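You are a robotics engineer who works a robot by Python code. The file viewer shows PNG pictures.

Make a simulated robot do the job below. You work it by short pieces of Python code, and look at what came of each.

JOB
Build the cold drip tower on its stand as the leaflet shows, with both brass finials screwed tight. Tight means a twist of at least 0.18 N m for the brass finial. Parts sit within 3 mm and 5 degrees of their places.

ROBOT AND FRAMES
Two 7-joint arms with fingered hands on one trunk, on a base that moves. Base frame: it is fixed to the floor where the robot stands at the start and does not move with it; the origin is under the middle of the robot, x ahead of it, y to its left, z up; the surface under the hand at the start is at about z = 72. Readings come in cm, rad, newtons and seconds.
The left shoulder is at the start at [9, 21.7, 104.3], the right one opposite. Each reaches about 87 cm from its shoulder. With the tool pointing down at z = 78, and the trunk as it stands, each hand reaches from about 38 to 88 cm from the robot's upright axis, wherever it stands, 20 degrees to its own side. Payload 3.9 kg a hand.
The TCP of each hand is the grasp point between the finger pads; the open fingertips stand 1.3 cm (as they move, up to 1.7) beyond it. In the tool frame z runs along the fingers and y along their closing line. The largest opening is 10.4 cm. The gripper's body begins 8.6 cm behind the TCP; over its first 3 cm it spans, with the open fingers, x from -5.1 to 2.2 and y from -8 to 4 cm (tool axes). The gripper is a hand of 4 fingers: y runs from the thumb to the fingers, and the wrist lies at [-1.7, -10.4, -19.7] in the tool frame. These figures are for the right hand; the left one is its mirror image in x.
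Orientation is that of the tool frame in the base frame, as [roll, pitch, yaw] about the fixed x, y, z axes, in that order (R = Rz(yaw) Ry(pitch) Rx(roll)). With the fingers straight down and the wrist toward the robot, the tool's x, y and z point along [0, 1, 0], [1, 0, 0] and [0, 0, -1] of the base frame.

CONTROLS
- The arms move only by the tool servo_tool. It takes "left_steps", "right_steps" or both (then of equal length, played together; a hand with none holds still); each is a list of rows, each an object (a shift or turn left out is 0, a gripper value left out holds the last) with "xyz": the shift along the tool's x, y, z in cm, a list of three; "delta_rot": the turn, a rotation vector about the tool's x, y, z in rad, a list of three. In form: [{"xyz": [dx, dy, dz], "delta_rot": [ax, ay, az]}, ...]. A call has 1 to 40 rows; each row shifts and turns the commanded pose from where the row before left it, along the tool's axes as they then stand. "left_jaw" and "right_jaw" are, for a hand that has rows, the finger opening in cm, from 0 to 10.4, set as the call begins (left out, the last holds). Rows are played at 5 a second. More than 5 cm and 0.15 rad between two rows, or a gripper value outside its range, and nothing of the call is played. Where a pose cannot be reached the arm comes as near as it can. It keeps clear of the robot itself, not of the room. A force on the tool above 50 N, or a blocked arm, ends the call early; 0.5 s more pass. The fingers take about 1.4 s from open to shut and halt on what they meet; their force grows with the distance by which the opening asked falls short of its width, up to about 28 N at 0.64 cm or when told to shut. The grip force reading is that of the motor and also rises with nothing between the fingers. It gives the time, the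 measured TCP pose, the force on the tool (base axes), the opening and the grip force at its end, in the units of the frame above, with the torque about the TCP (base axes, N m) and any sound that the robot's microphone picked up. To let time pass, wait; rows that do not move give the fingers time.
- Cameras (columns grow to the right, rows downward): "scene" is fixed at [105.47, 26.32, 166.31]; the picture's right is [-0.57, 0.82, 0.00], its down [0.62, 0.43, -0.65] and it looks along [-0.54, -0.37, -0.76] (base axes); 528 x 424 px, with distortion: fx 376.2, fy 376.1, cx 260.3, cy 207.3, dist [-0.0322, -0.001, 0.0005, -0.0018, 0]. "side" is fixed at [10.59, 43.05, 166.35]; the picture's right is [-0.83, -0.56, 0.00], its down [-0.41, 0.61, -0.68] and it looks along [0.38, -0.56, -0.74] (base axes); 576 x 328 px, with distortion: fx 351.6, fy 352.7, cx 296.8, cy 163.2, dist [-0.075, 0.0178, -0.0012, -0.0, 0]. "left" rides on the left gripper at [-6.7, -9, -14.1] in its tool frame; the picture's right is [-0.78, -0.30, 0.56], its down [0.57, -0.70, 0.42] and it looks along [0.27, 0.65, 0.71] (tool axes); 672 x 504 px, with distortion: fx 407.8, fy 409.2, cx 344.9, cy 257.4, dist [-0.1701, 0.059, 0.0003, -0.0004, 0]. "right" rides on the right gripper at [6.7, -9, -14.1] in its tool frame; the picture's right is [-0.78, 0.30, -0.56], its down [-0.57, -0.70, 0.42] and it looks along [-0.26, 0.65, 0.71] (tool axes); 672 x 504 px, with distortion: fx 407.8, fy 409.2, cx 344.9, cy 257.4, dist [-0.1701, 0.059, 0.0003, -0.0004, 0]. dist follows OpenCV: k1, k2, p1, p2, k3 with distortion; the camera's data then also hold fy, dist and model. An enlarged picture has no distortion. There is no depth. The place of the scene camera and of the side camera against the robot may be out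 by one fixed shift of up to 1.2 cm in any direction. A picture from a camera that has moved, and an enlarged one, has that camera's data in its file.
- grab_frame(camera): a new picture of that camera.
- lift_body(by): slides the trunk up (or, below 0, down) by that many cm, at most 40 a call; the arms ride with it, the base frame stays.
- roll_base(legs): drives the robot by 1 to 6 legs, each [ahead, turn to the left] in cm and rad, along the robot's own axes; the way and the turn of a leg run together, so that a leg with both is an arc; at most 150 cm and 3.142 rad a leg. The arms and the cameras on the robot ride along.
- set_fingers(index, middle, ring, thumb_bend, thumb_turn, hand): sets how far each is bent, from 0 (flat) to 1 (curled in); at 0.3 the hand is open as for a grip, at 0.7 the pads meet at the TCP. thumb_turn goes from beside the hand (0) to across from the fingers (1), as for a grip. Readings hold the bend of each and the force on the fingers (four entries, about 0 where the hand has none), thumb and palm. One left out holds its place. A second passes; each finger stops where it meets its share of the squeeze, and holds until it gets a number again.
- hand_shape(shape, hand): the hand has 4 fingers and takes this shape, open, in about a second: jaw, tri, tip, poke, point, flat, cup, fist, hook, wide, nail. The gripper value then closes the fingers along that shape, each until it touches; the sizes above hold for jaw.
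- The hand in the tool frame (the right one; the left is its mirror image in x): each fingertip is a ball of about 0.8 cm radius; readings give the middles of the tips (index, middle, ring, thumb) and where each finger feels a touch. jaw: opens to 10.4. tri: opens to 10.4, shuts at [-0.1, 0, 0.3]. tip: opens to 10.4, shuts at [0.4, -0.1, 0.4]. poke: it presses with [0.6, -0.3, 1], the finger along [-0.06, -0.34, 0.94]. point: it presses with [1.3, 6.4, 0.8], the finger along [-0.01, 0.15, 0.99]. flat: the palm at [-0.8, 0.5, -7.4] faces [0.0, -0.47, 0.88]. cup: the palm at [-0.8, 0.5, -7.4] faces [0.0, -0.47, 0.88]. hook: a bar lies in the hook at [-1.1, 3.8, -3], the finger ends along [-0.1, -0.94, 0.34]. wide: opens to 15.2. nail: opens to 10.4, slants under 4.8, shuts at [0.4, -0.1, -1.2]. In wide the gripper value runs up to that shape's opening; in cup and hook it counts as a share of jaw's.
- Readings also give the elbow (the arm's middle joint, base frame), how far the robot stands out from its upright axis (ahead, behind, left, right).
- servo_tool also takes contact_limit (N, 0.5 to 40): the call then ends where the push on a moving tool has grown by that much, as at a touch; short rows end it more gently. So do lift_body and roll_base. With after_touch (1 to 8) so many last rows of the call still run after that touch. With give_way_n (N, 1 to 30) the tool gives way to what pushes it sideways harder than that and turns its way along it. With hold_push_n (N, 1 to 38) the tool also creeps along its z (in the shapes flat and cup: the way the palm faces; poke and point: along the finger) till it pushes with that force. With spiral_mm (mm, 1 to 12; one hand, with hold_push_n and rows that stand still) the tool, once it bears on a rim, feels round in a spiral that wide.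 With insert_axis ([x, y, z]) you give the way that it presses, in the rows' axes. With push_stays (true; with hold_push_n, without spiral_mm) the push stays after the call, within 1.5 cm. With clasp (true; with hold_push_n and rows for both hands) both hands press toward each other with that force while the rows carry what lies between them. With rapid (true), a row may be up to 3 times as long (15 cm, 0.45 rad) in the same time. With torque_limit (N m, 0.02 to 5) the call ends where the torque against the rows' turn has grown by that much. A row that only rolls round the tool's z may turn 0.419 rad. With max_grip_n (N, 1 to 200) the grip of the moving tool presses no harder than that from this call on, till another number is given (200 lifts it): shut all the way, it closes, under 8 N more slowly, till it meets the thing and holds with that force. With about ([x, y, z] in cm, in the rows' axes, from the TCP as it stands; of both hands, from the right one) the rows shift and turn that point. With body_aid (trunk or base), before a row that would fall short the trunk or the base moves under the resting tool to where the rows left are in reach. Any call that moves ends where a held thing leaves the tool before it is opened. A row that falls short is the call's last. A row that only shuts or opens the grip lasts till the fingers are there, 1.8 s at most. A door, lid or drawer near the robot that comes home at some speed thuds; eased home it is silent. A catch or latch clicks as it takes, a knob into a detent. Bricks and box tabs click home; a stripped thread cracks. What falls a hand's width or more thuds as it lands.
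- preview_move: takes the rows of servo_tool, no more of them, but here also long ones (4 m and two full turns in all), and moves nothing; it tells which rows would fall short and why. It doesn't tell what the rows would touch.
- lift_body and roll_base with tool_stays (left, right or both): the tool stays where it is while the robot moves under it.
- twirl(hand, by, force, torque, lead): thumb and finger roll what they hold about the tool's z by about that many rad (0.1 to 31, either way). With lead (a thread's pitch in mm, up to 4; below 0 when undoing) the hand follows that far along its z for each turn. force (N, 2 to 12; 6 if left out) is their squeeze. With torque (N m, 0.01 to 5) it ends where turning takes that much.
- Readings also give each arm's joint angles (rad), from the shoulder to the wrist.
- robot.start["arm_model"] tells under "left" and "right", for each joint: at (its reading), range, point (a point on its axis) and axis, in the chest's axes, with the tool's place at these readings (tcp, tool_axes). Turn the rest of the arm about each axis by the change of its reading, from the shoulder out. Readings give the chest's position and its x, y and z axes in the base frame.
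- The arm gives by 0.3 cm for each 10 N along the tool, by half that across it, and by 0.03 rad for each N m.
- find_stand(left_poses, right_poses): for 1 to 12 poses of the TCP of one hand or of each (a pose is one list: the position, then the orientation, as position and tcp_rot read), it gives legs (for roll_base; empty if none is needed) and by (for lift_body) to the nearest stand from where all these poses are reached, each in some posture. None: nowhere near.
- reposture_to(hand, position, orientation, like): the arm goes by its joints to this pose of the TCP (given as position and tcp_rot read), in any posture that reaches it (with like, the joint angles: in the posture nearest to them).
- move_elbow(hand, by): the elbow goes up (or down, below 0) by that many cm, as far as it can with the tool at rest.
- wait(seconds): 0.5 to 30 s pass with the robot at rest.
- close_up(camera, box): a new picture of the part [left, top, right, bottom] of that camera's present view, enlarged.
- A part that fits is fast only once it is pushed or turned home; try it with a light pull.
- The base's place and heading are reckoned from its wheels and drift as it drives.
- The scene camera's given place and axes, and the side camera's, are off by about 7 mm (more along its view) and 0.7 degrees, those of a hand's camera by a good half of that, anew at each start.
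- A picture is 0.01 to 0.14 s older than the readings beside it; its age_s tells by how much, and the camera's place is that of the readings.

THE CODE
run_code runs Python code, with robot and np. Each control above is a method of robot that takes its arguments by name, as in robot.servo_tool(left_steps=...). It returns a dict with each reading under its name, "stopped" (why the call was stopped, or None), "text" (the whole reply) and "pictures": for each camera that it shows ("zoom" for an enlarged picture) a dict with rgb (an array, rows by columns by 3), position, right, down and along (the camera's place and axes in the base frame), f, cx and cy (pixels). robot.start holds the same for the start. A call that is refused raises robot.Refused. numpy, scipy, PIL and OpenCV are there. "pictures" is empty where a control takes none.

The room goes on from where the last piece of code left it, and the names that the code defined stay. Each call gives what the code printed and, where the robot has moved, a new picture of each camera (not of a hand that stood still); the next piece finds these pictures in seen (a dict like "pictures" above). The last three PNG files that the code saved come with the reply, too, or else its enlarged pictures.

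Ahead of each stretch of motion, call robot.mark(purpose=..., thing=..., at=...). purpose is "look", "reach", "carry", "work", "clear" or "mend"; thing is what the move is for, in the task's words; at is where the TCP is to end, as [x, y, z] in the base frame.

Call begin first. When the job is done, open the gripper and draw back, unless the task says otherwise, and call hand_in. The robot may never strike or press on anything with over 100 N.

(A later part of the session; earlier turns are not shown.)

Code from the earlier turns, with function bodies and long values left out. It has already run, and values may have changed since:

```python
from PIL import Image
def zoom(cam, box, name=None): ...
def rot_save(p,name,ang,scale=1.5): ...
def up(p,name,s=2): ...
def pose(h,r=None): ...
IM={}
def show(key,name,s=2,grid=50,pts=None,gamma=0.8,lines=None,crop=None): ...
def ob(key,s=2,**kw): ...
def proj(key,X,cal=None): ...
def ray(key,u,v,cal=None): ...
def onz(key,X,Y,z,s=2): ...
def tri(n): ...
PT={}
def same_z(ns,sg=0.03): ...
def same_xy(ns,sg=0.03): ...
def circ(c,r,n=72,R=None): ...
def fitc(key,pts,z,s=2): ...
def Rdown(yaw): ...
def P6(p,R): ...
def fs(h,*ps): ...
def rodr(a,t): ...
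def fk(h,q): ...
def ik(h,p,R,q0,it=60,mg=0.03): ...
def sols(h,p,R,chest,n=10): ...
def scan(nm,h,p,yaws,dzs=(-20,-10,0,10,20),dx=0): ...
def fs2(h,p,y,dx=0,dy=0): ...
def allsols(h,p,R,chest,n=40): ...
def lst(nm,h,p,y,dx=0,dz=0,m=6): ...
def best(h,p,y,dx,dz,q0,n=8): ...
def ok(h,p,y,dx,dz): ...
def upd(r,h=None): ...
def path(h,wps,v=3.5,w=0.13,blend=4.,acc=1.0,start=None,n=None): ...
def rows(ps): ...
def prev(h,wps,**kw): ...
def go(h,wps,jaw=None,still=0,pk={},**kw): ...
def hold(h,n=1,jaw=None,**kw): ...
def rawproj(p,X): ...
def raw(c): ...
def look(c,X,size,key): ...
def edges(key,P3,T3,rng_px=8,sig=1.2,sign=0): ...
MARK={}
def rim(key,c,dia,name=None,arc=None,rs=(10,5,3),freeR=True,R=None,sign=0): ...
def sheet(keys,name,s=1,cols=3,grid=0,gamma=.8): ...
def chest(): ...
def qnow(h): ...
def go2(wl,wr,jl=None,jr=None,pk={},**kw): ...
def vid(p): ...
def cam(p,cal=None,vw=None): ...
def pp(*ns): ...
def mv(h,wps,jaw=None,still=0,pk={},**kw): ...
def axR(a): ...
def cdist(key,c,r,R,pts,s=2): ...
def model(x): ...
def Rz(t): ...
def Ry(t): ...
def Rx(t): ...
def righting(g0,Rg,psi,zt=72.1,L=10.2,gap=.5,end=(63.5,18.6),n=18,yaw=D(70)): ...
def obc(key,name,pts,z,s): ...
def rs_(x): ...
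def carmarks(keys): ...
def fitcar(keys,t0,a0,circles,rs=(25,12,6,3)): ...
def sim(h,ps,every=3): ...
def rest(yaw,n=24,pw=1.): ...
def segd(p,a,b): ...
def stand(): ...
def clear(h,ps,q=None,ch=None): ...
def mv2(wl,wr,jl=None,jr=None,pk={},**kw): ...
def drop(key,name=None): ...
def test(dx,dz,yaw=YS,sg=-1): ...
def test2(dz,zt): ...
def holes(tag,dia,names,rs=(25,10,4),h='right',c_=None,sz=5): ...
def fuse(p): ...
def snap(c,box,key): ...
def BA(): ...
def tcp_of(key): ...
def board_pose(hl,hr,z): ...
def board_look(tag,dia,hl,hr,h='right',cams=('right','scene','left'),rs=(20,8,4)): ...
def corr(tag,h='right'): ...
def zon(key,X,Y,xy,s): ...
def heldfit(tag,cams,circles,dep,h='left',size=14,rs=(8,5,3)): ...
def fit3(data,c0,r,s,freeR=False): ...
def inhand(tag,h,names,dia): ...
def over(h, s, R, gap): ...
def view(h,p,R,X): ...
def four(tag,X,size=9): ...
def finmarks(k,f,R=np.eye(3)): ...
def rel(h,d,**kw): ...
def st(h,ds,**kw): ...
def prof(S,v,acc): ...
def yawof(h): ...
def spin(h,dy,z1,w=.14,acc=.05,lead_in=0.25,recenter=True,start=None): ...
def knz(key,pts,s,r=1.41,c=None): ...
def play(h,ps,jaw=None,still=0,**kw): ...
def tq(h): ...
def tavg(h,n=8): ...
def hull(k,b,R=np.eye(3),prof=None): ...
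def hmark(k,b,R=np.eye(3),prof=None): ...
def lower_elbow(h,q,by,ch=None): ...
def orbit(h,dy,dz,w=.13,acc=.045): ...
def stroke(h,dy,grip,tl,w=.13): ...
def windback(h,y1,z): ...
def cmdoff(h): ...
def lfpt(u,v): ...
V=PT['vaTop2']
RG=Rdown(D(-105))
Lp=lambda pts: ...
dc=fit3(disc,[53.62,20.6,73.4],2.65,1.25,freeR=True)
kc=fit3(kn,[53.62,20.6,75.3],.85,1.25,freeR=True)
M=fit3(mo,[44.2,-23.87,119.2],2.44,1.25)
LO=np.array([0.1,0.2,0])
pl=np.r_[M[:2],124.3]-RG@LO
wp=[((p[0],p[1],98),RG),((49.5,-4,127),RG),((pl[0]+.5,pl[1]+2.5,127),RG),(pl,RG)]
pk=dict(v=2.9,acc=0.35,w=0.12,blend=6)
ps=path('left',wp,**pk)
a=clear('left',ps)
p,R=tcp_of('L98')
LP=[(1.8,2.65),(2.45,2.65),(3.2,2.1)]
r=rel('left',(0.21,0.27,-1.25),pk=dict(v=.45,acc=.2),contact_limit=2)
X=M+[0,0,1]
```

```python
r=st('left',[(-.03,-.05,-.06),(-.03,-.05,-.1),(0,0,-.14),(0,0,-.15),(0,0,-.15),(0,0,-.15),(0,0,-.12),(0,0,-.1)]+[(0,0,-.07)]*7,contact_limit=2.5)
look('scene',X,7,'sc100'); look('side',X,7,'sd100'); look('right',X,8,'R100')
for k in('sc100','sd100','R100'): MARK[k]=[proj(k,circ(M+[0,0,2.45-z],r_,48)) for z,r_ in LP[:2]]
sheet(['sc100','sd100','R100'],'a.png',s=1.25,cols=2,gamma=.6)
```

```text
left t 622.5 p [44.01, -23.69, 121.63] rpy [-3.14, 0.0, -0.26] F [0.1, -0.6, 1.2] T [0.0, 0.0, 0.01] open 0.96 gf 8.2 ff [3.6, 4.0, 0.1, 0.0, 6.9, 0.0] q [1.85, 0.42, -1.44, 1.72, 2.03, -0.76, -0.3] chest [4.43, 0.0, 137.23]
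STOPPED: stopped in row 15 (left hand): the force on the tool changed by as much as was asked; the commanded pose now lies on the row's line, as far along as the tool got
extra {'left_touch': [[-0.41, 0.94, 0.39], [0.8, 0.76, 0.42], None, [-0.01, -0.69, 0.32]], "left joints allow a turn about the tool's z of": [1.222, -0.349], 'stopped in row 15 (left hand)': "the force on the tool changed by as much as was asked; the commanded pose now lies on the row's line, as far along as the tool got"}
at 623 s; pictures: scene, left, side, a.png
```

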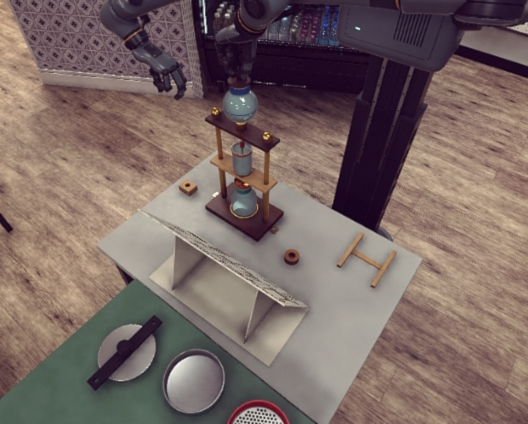

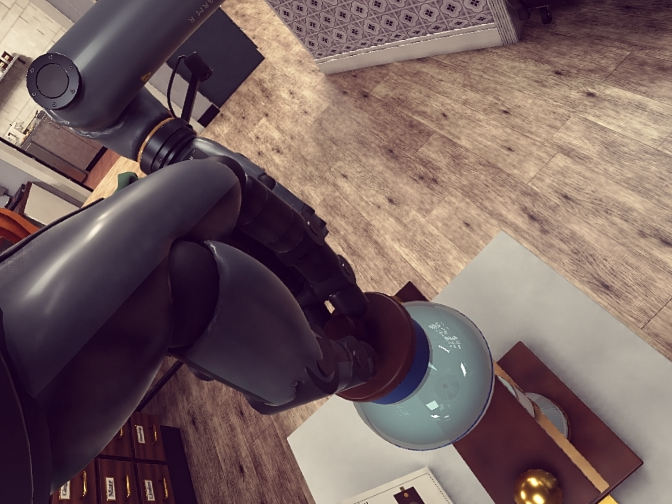

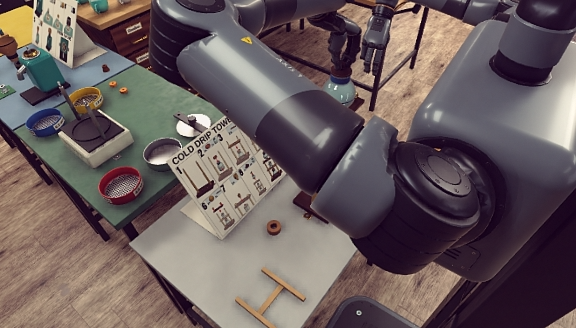

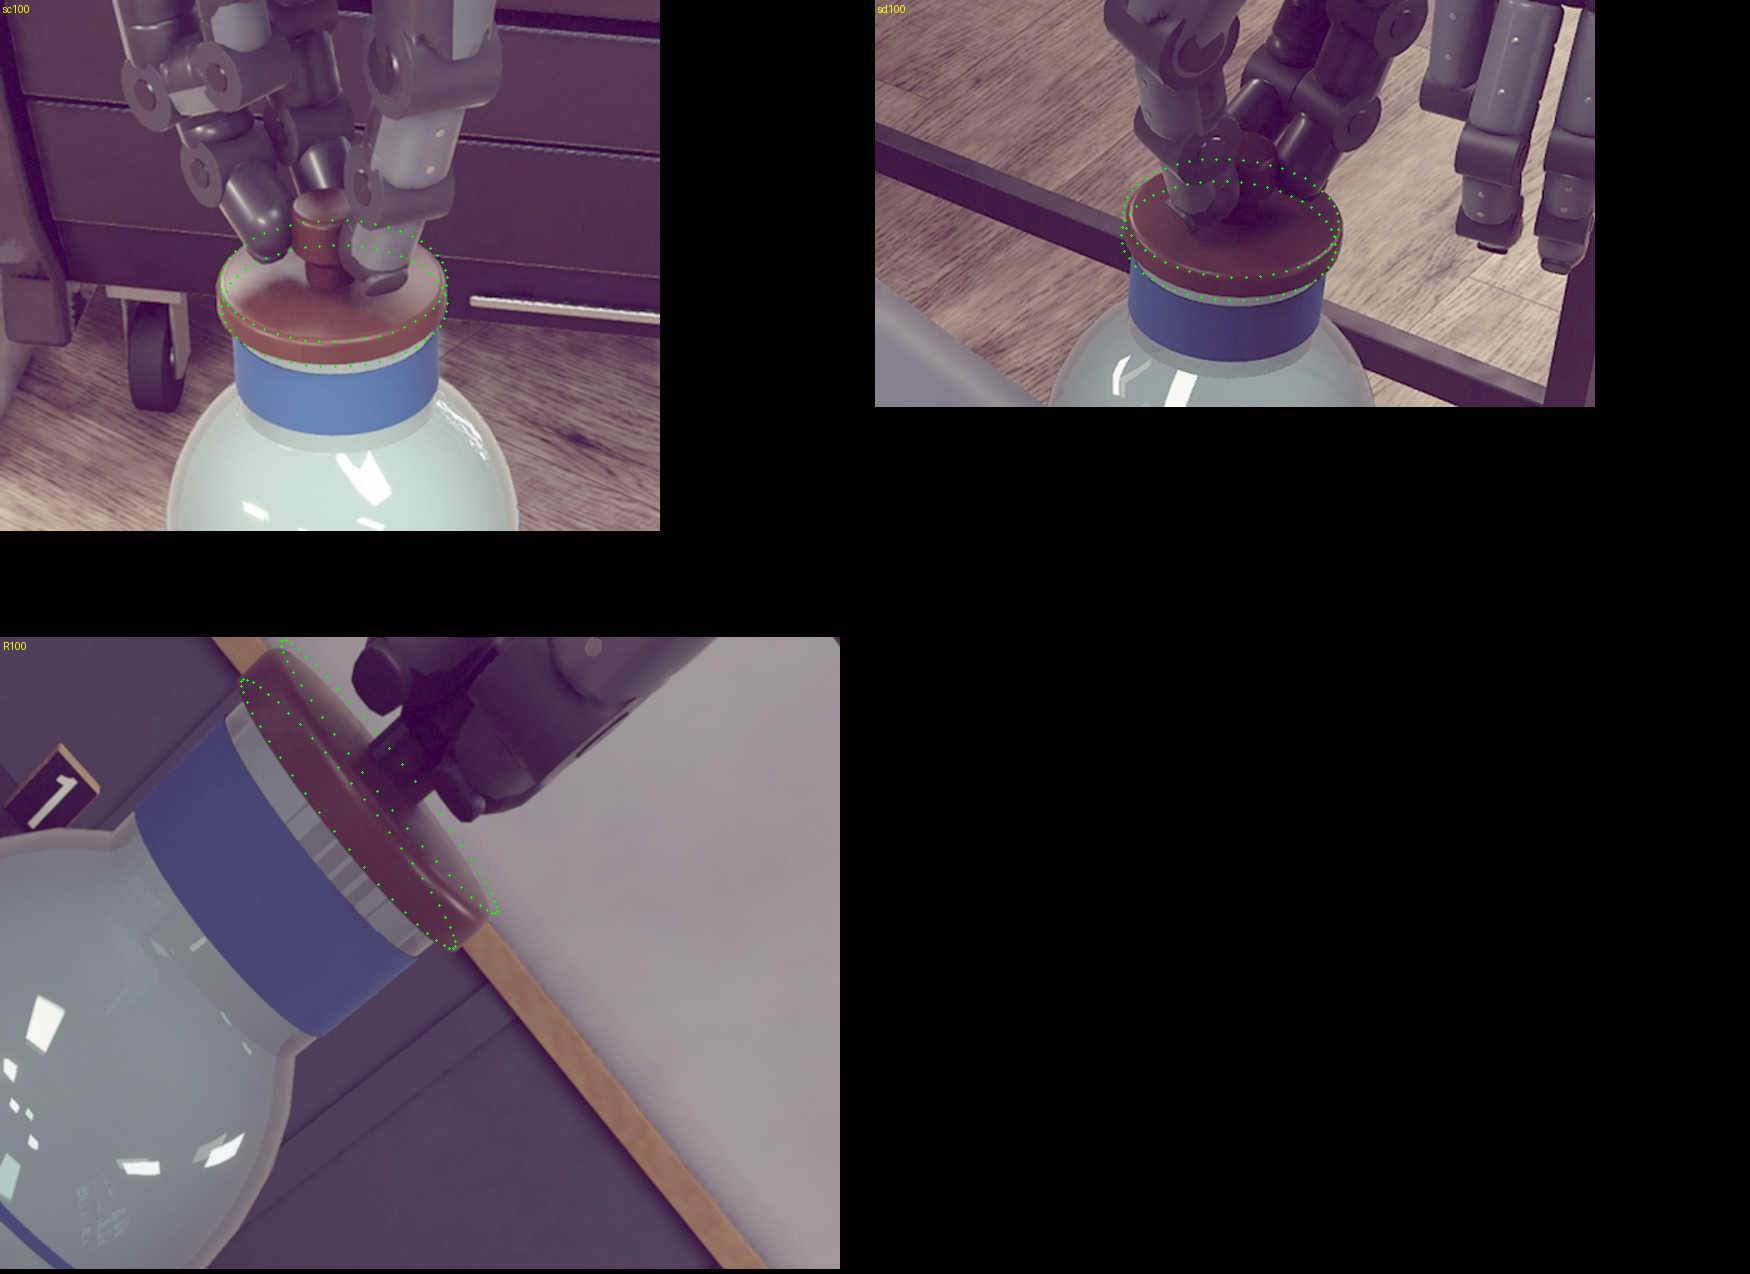

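```python
robot.mark(purpose='clear',thing='dark lid',at=[48.0,6.0,112.0])
r=hold('left',3,jaw=3.8); assert r['left_opening']>3
p,R=pose('left')
wp=[((p[0],p[1],127.5),None),((47,-7,127),RG),((48,6,112),RG)]
pk=dict(v=2.6,acc=0.3,w=0.12,blend=4); ps=path('left',wp,**pk); a=clear('left',ps); print(len(ps),np.round(a[:12,:3],1).tolist(),a[:,6].max())
r=mv('left',wp,pk=pk)
T=np.r_[V[:2],97]
look('scene',T,56,'scF'); look('side',T,56,'sdF'); look('left',T,56,'LF'); look('right',T,56,'RF')
sheet(['scF','sdF','LF','RF'],'a.png',s=1.25,cols=2,gamma=.7)
```

```text
left t 624.3 p [44.01, -23.68, 121.61] rpy [-3.14, 0.0, -0.26] F [-0.3, 0.5, 0.3] T [0.02, -0.01, 0.04] open 3.66 gf 0.1 ff [0.0, 0.0, 0.0, 0.0, 0.2, 0.0] q [1.85, 0.42, -1.45, 1.72, 2.03, -0.76, -0.3] chest [4.43, 0.01, 137.24]
extra {'left_mean force': [-0.1, 0.18, 0.32], 'right_mean force': [-0.03, 0.06, -0.05], "left joints allow a turn about the tool's z of": [1.222, -0.349]}
min link-axis to post 32.7 max err 0.02 min|q6| 0.76 max q step 0.08 end q [ 1.44  1.23 -1.48  2.15  2.09 -0.83 -0.87] elbow [ 33.  43. 143.]
26 [[44.0, -23.7, 121.8], [44.0, -23.7, 122.3], [44.0, -23.7, 123.1], [44.0, -23.7, 124.2], [44.0, -23.6, 125.5], [44.1, -23.1, 126.6], [44.3, -21.9, 127.3], [44.7, -19.7, 127.4], [45.2, -17.2, 127.3], [45.6, -14.7, 127.2], [46.1, -12.2, 127.2], [46.5, -9.7, 127.0]] 2.1566401006719396
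left t 629.6 p [48.21, 5.94, 112.05] rpy [-3.14, -0.002, -0.26] F [0.0, 0.6, 1.2] T [-0.03, 0.0, -0.04] open 3.69 gf 0.0 ff [0.0, 0.0, 0.0, 0.1, 0.0, 0.0] q [1.43, 1.22, -1.47, 2.15, 2.08, -0.84, -0.86] chest [4.45, 0.02, 137.22]
extra {"left joints allow a turn about the tool's z of": [2.793, -1.222]}
at 630 s; pictures: scene, left, side, a.png
```

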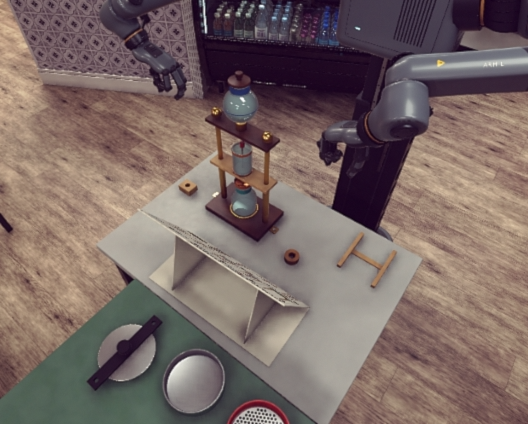

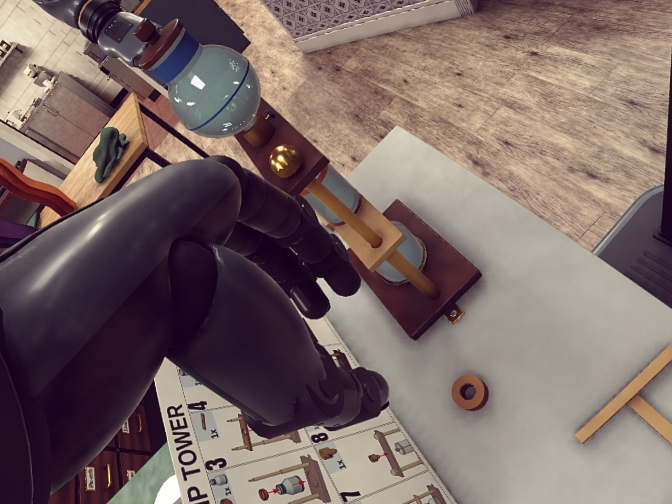

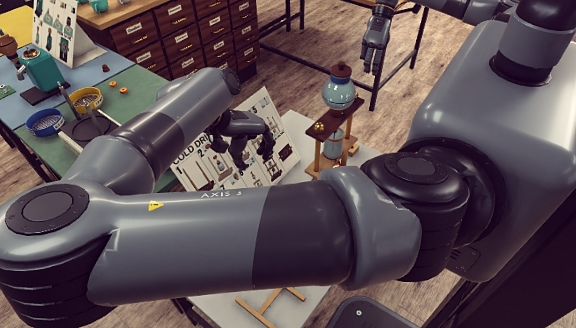

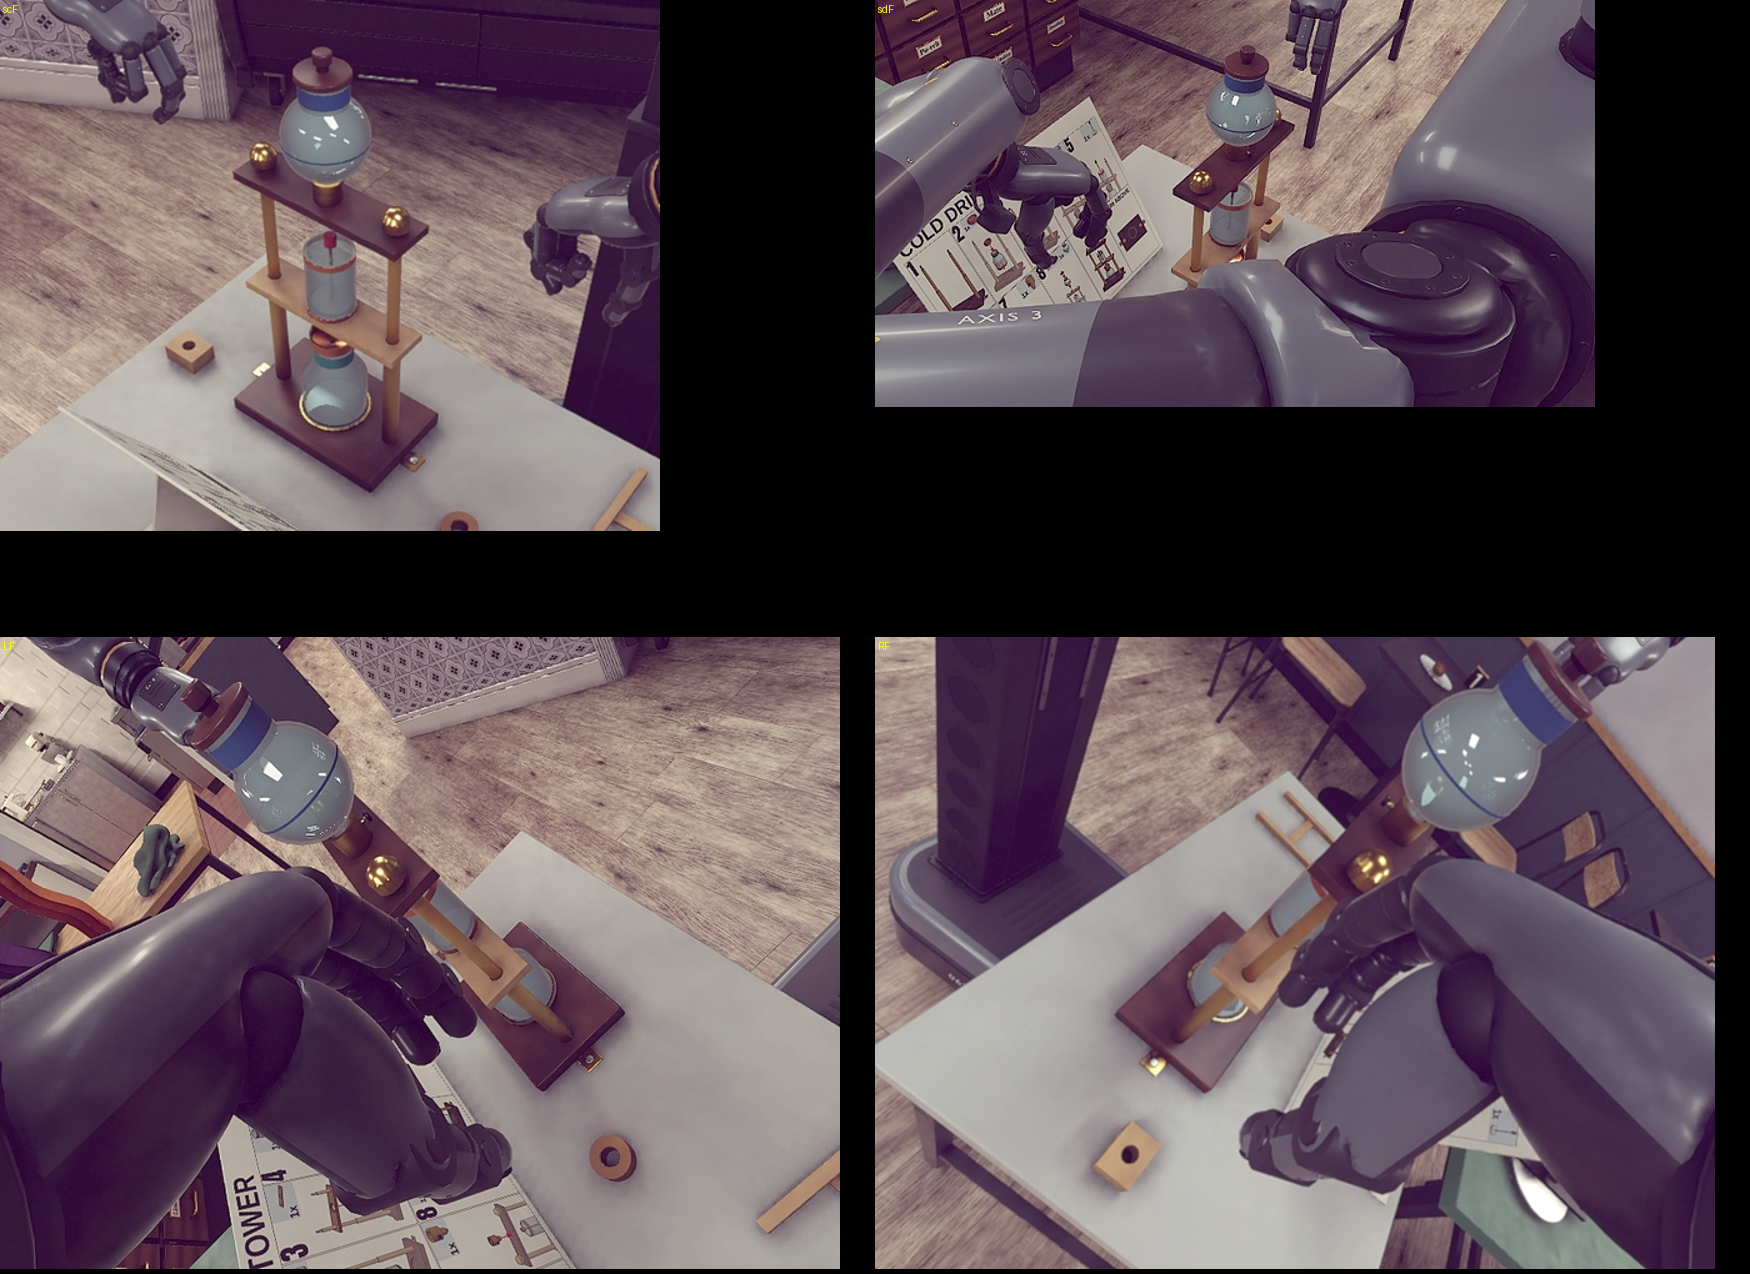

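```python
A,_=stand(); print(A)
for n in('ring','caTop2','fuTop2','seat','chTop2','fiTop2','vaTop2'): print(n,np.round(PT[n][:2]-A[:2],2),round(PT[n][2],2))
print('globe mouth',np.round(M[:2]-A[:2],2))
ks=[]
for z,sz,nm in((80.5,17,'a'),(96.5,16,'b'),(114.5,19,'c')):
    k='scF'+nm; look('scene',np.r_[A[:2],z],sz,k); ks.append(k); MARK[k]=[proj(k,np.array([np.r_[A[:2],zz] for zz in np.arange(74,124,.7)]))]
for cam_,nm in(('left','LFc'),('right','RFc'),('side','sdFc')):
    look(cam_,np.r_[A[:2],114.5],19,nm); ks.append(nm); MARK[nm]=[proj(nm,np.array([np.r_[A[:2],zz] for zz in np.arange(100,124,.7)]))]
MARK['scFa']+=[proj('scFa',PT[n]) for n in('caTop2','fuTop2')]
rim('scFb',PT['chTop2'],5.6,rs=(6,3))
sheet(ks[:3],'a.png',s=1.25,cols=2,gamma=.7); sheet(ks[3:],'b.png',s=1.25,cols=2,gamma=.7)
s0=robot.start['pictures']['scene']['rgb']; s1=robot.grab_frame(camera='scene')['pictures']['scene']['rgb']
Image.fromarray(np.hstack([s0,s1])).resize((1690,678),Image.BICUBIC).save('c.png')
```

```text
[ 44.147 -23.935 107.21 ]
ring [-0.  0.] 74.52
caTop2 [-0.11  0.02] 85.45
fuTop2 [-0.03 -0.05] 86.84
seat [ 0.01 -0.04] 91.0
chTop2 [0.04 0.01] 99.42
fiTop2 [-0.07  0.07] 101.26
vaTop2 [0.08 0.06] 108.44
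globe mouth [0.06 0.07]
scFb None [ 44.347 -23.806  99.42 ] dia 5.592 inl 0.66
at 630 s; pictures: a.png, b.png, c.png
```

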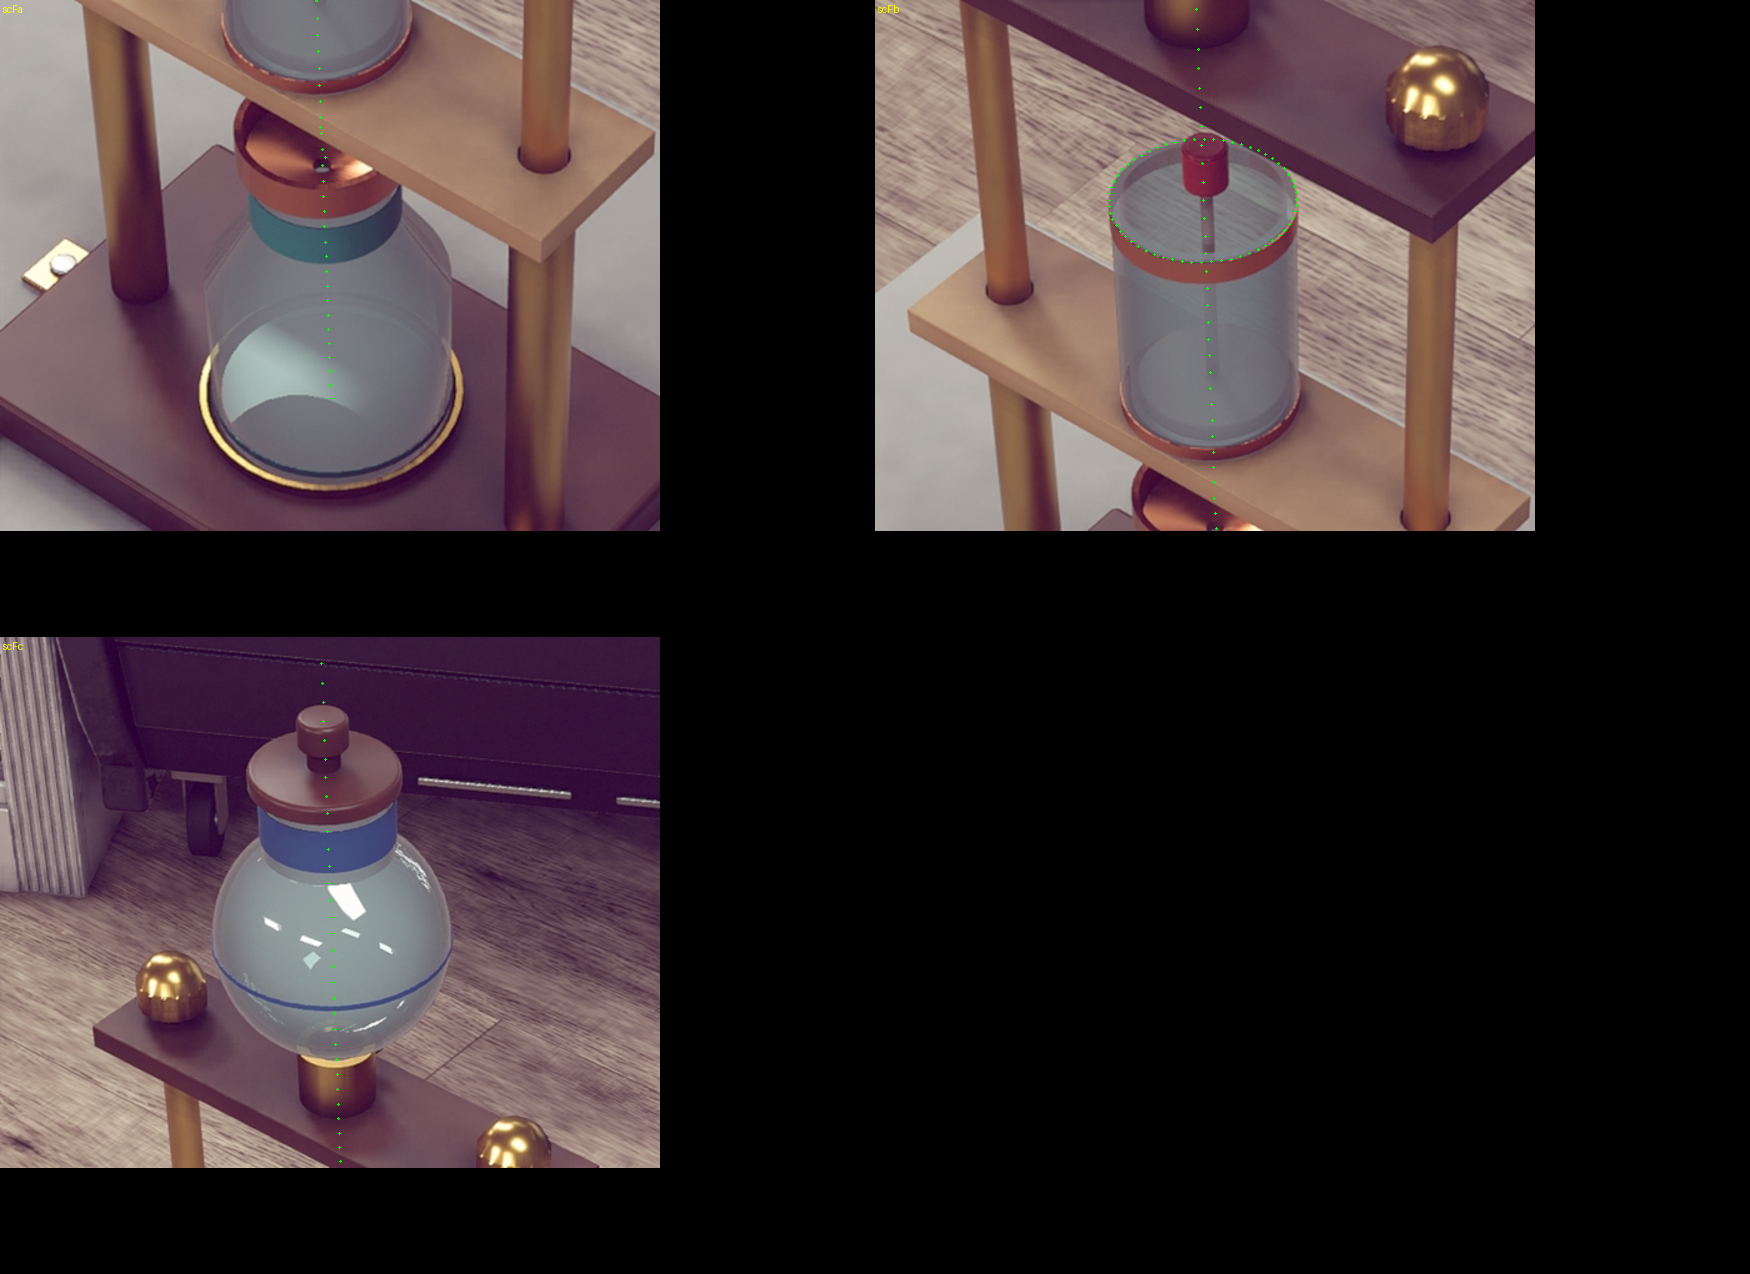

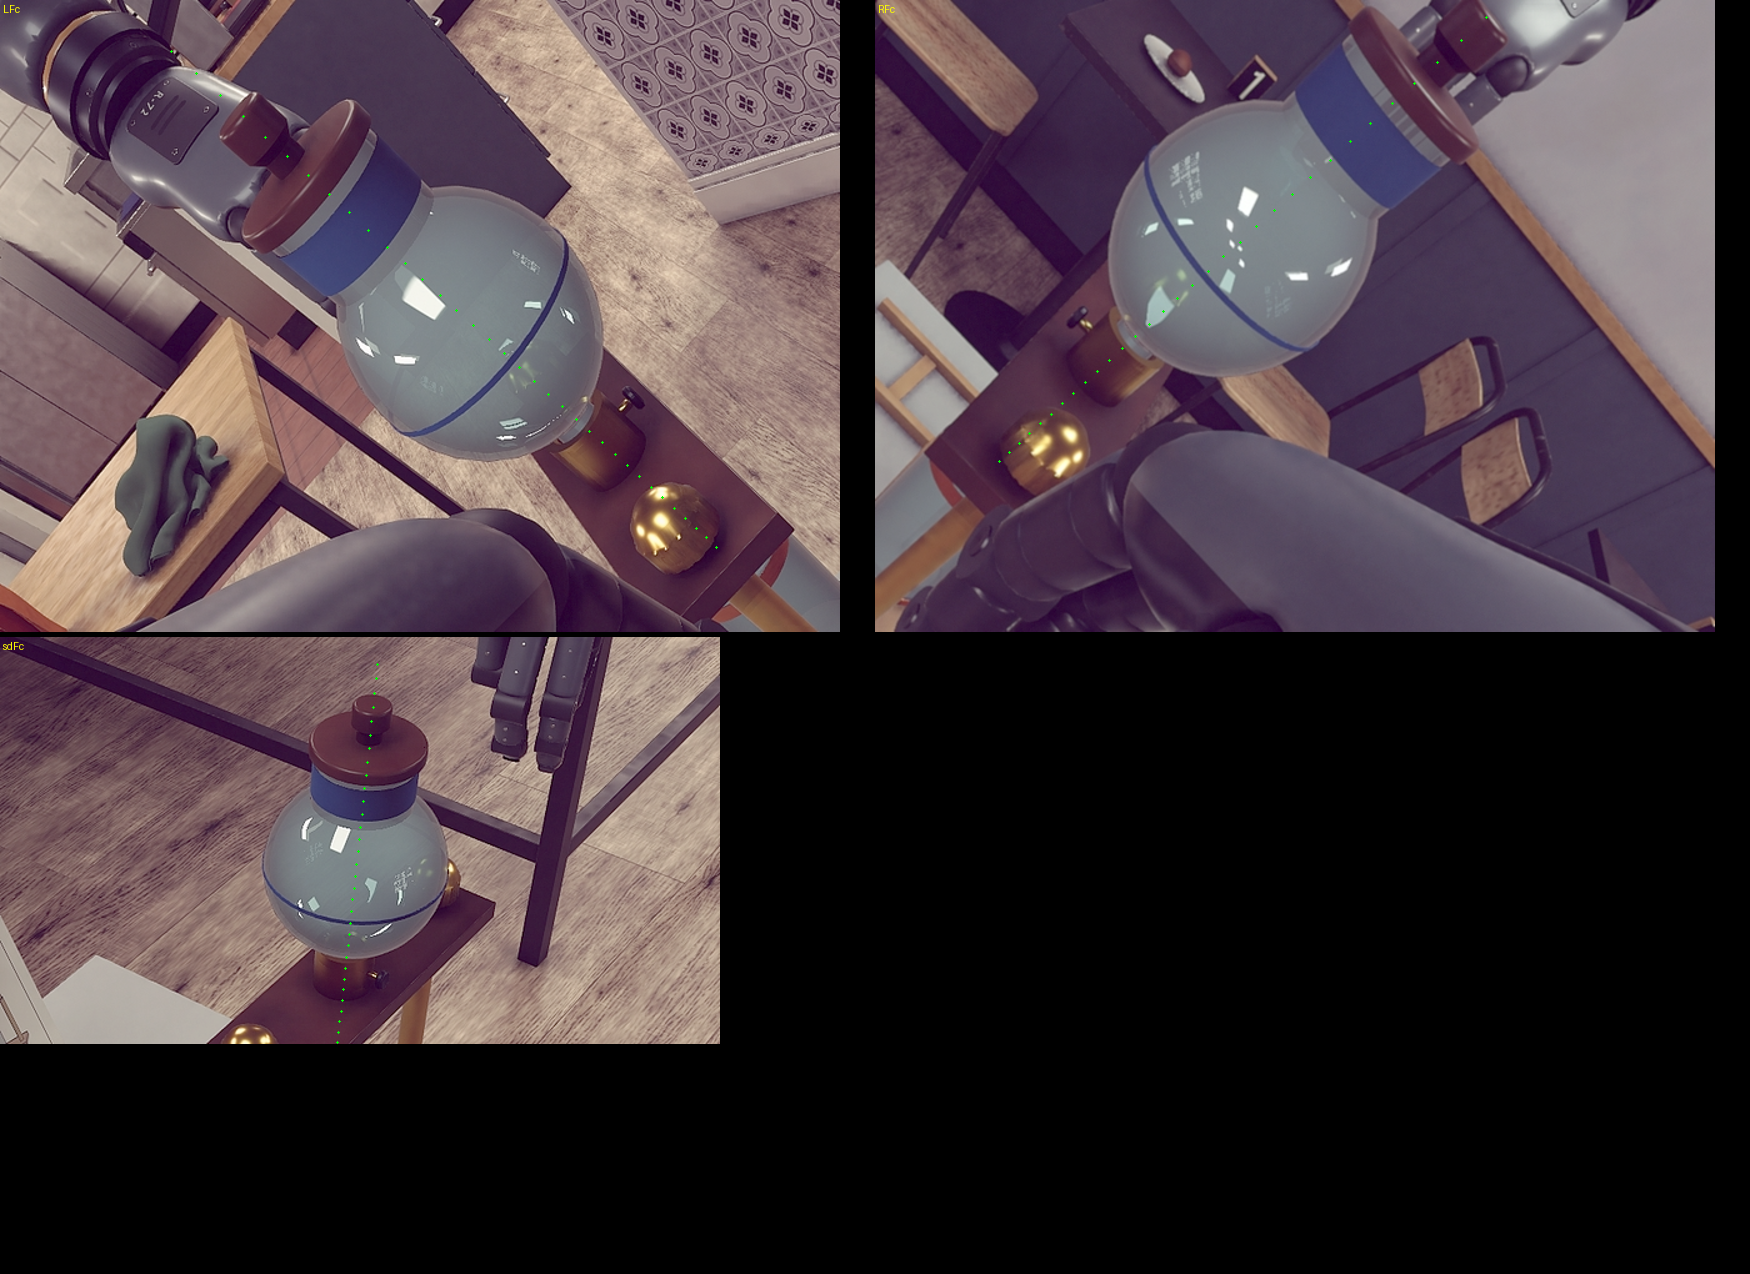

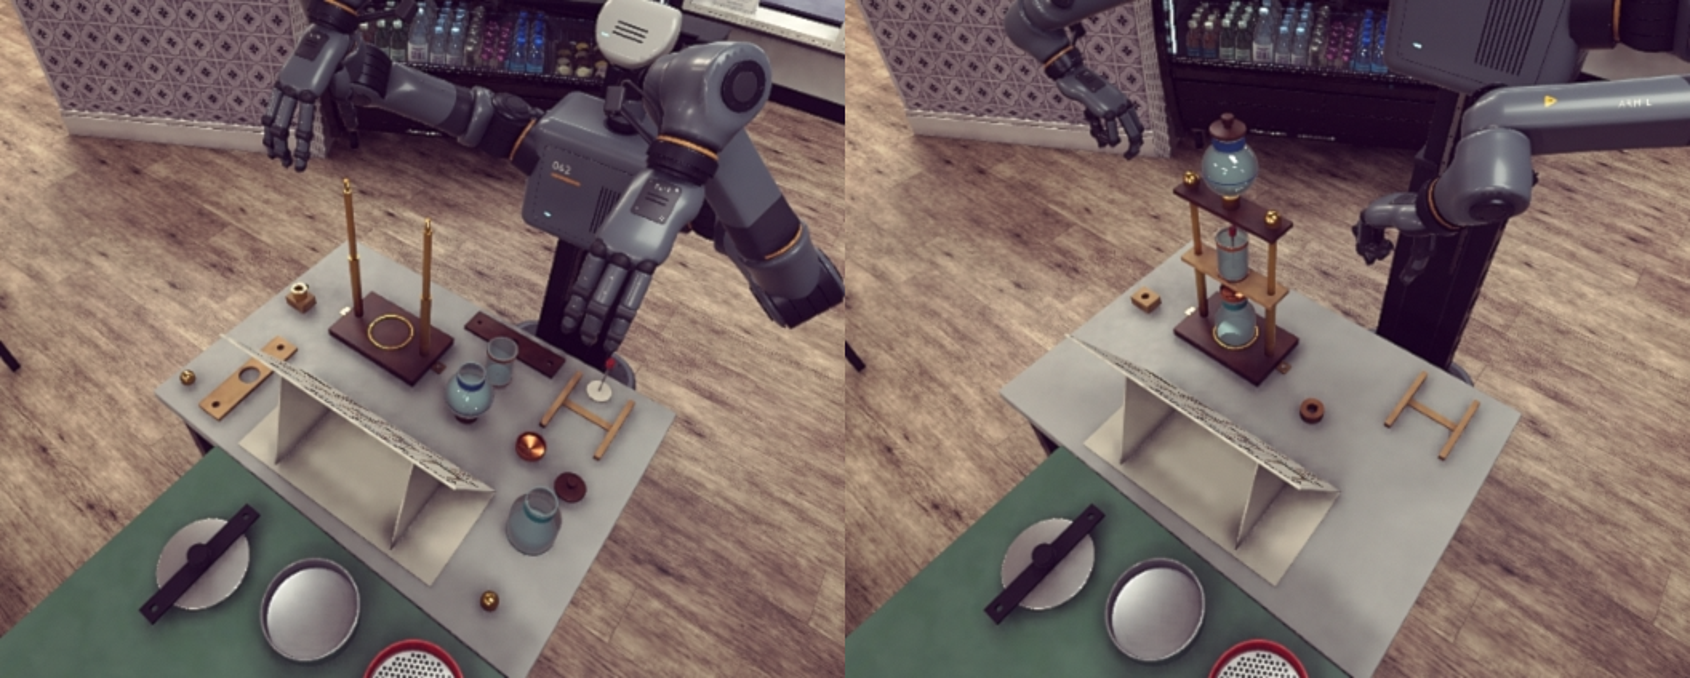

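Request:
hand_in()

```text
Handed in.
```

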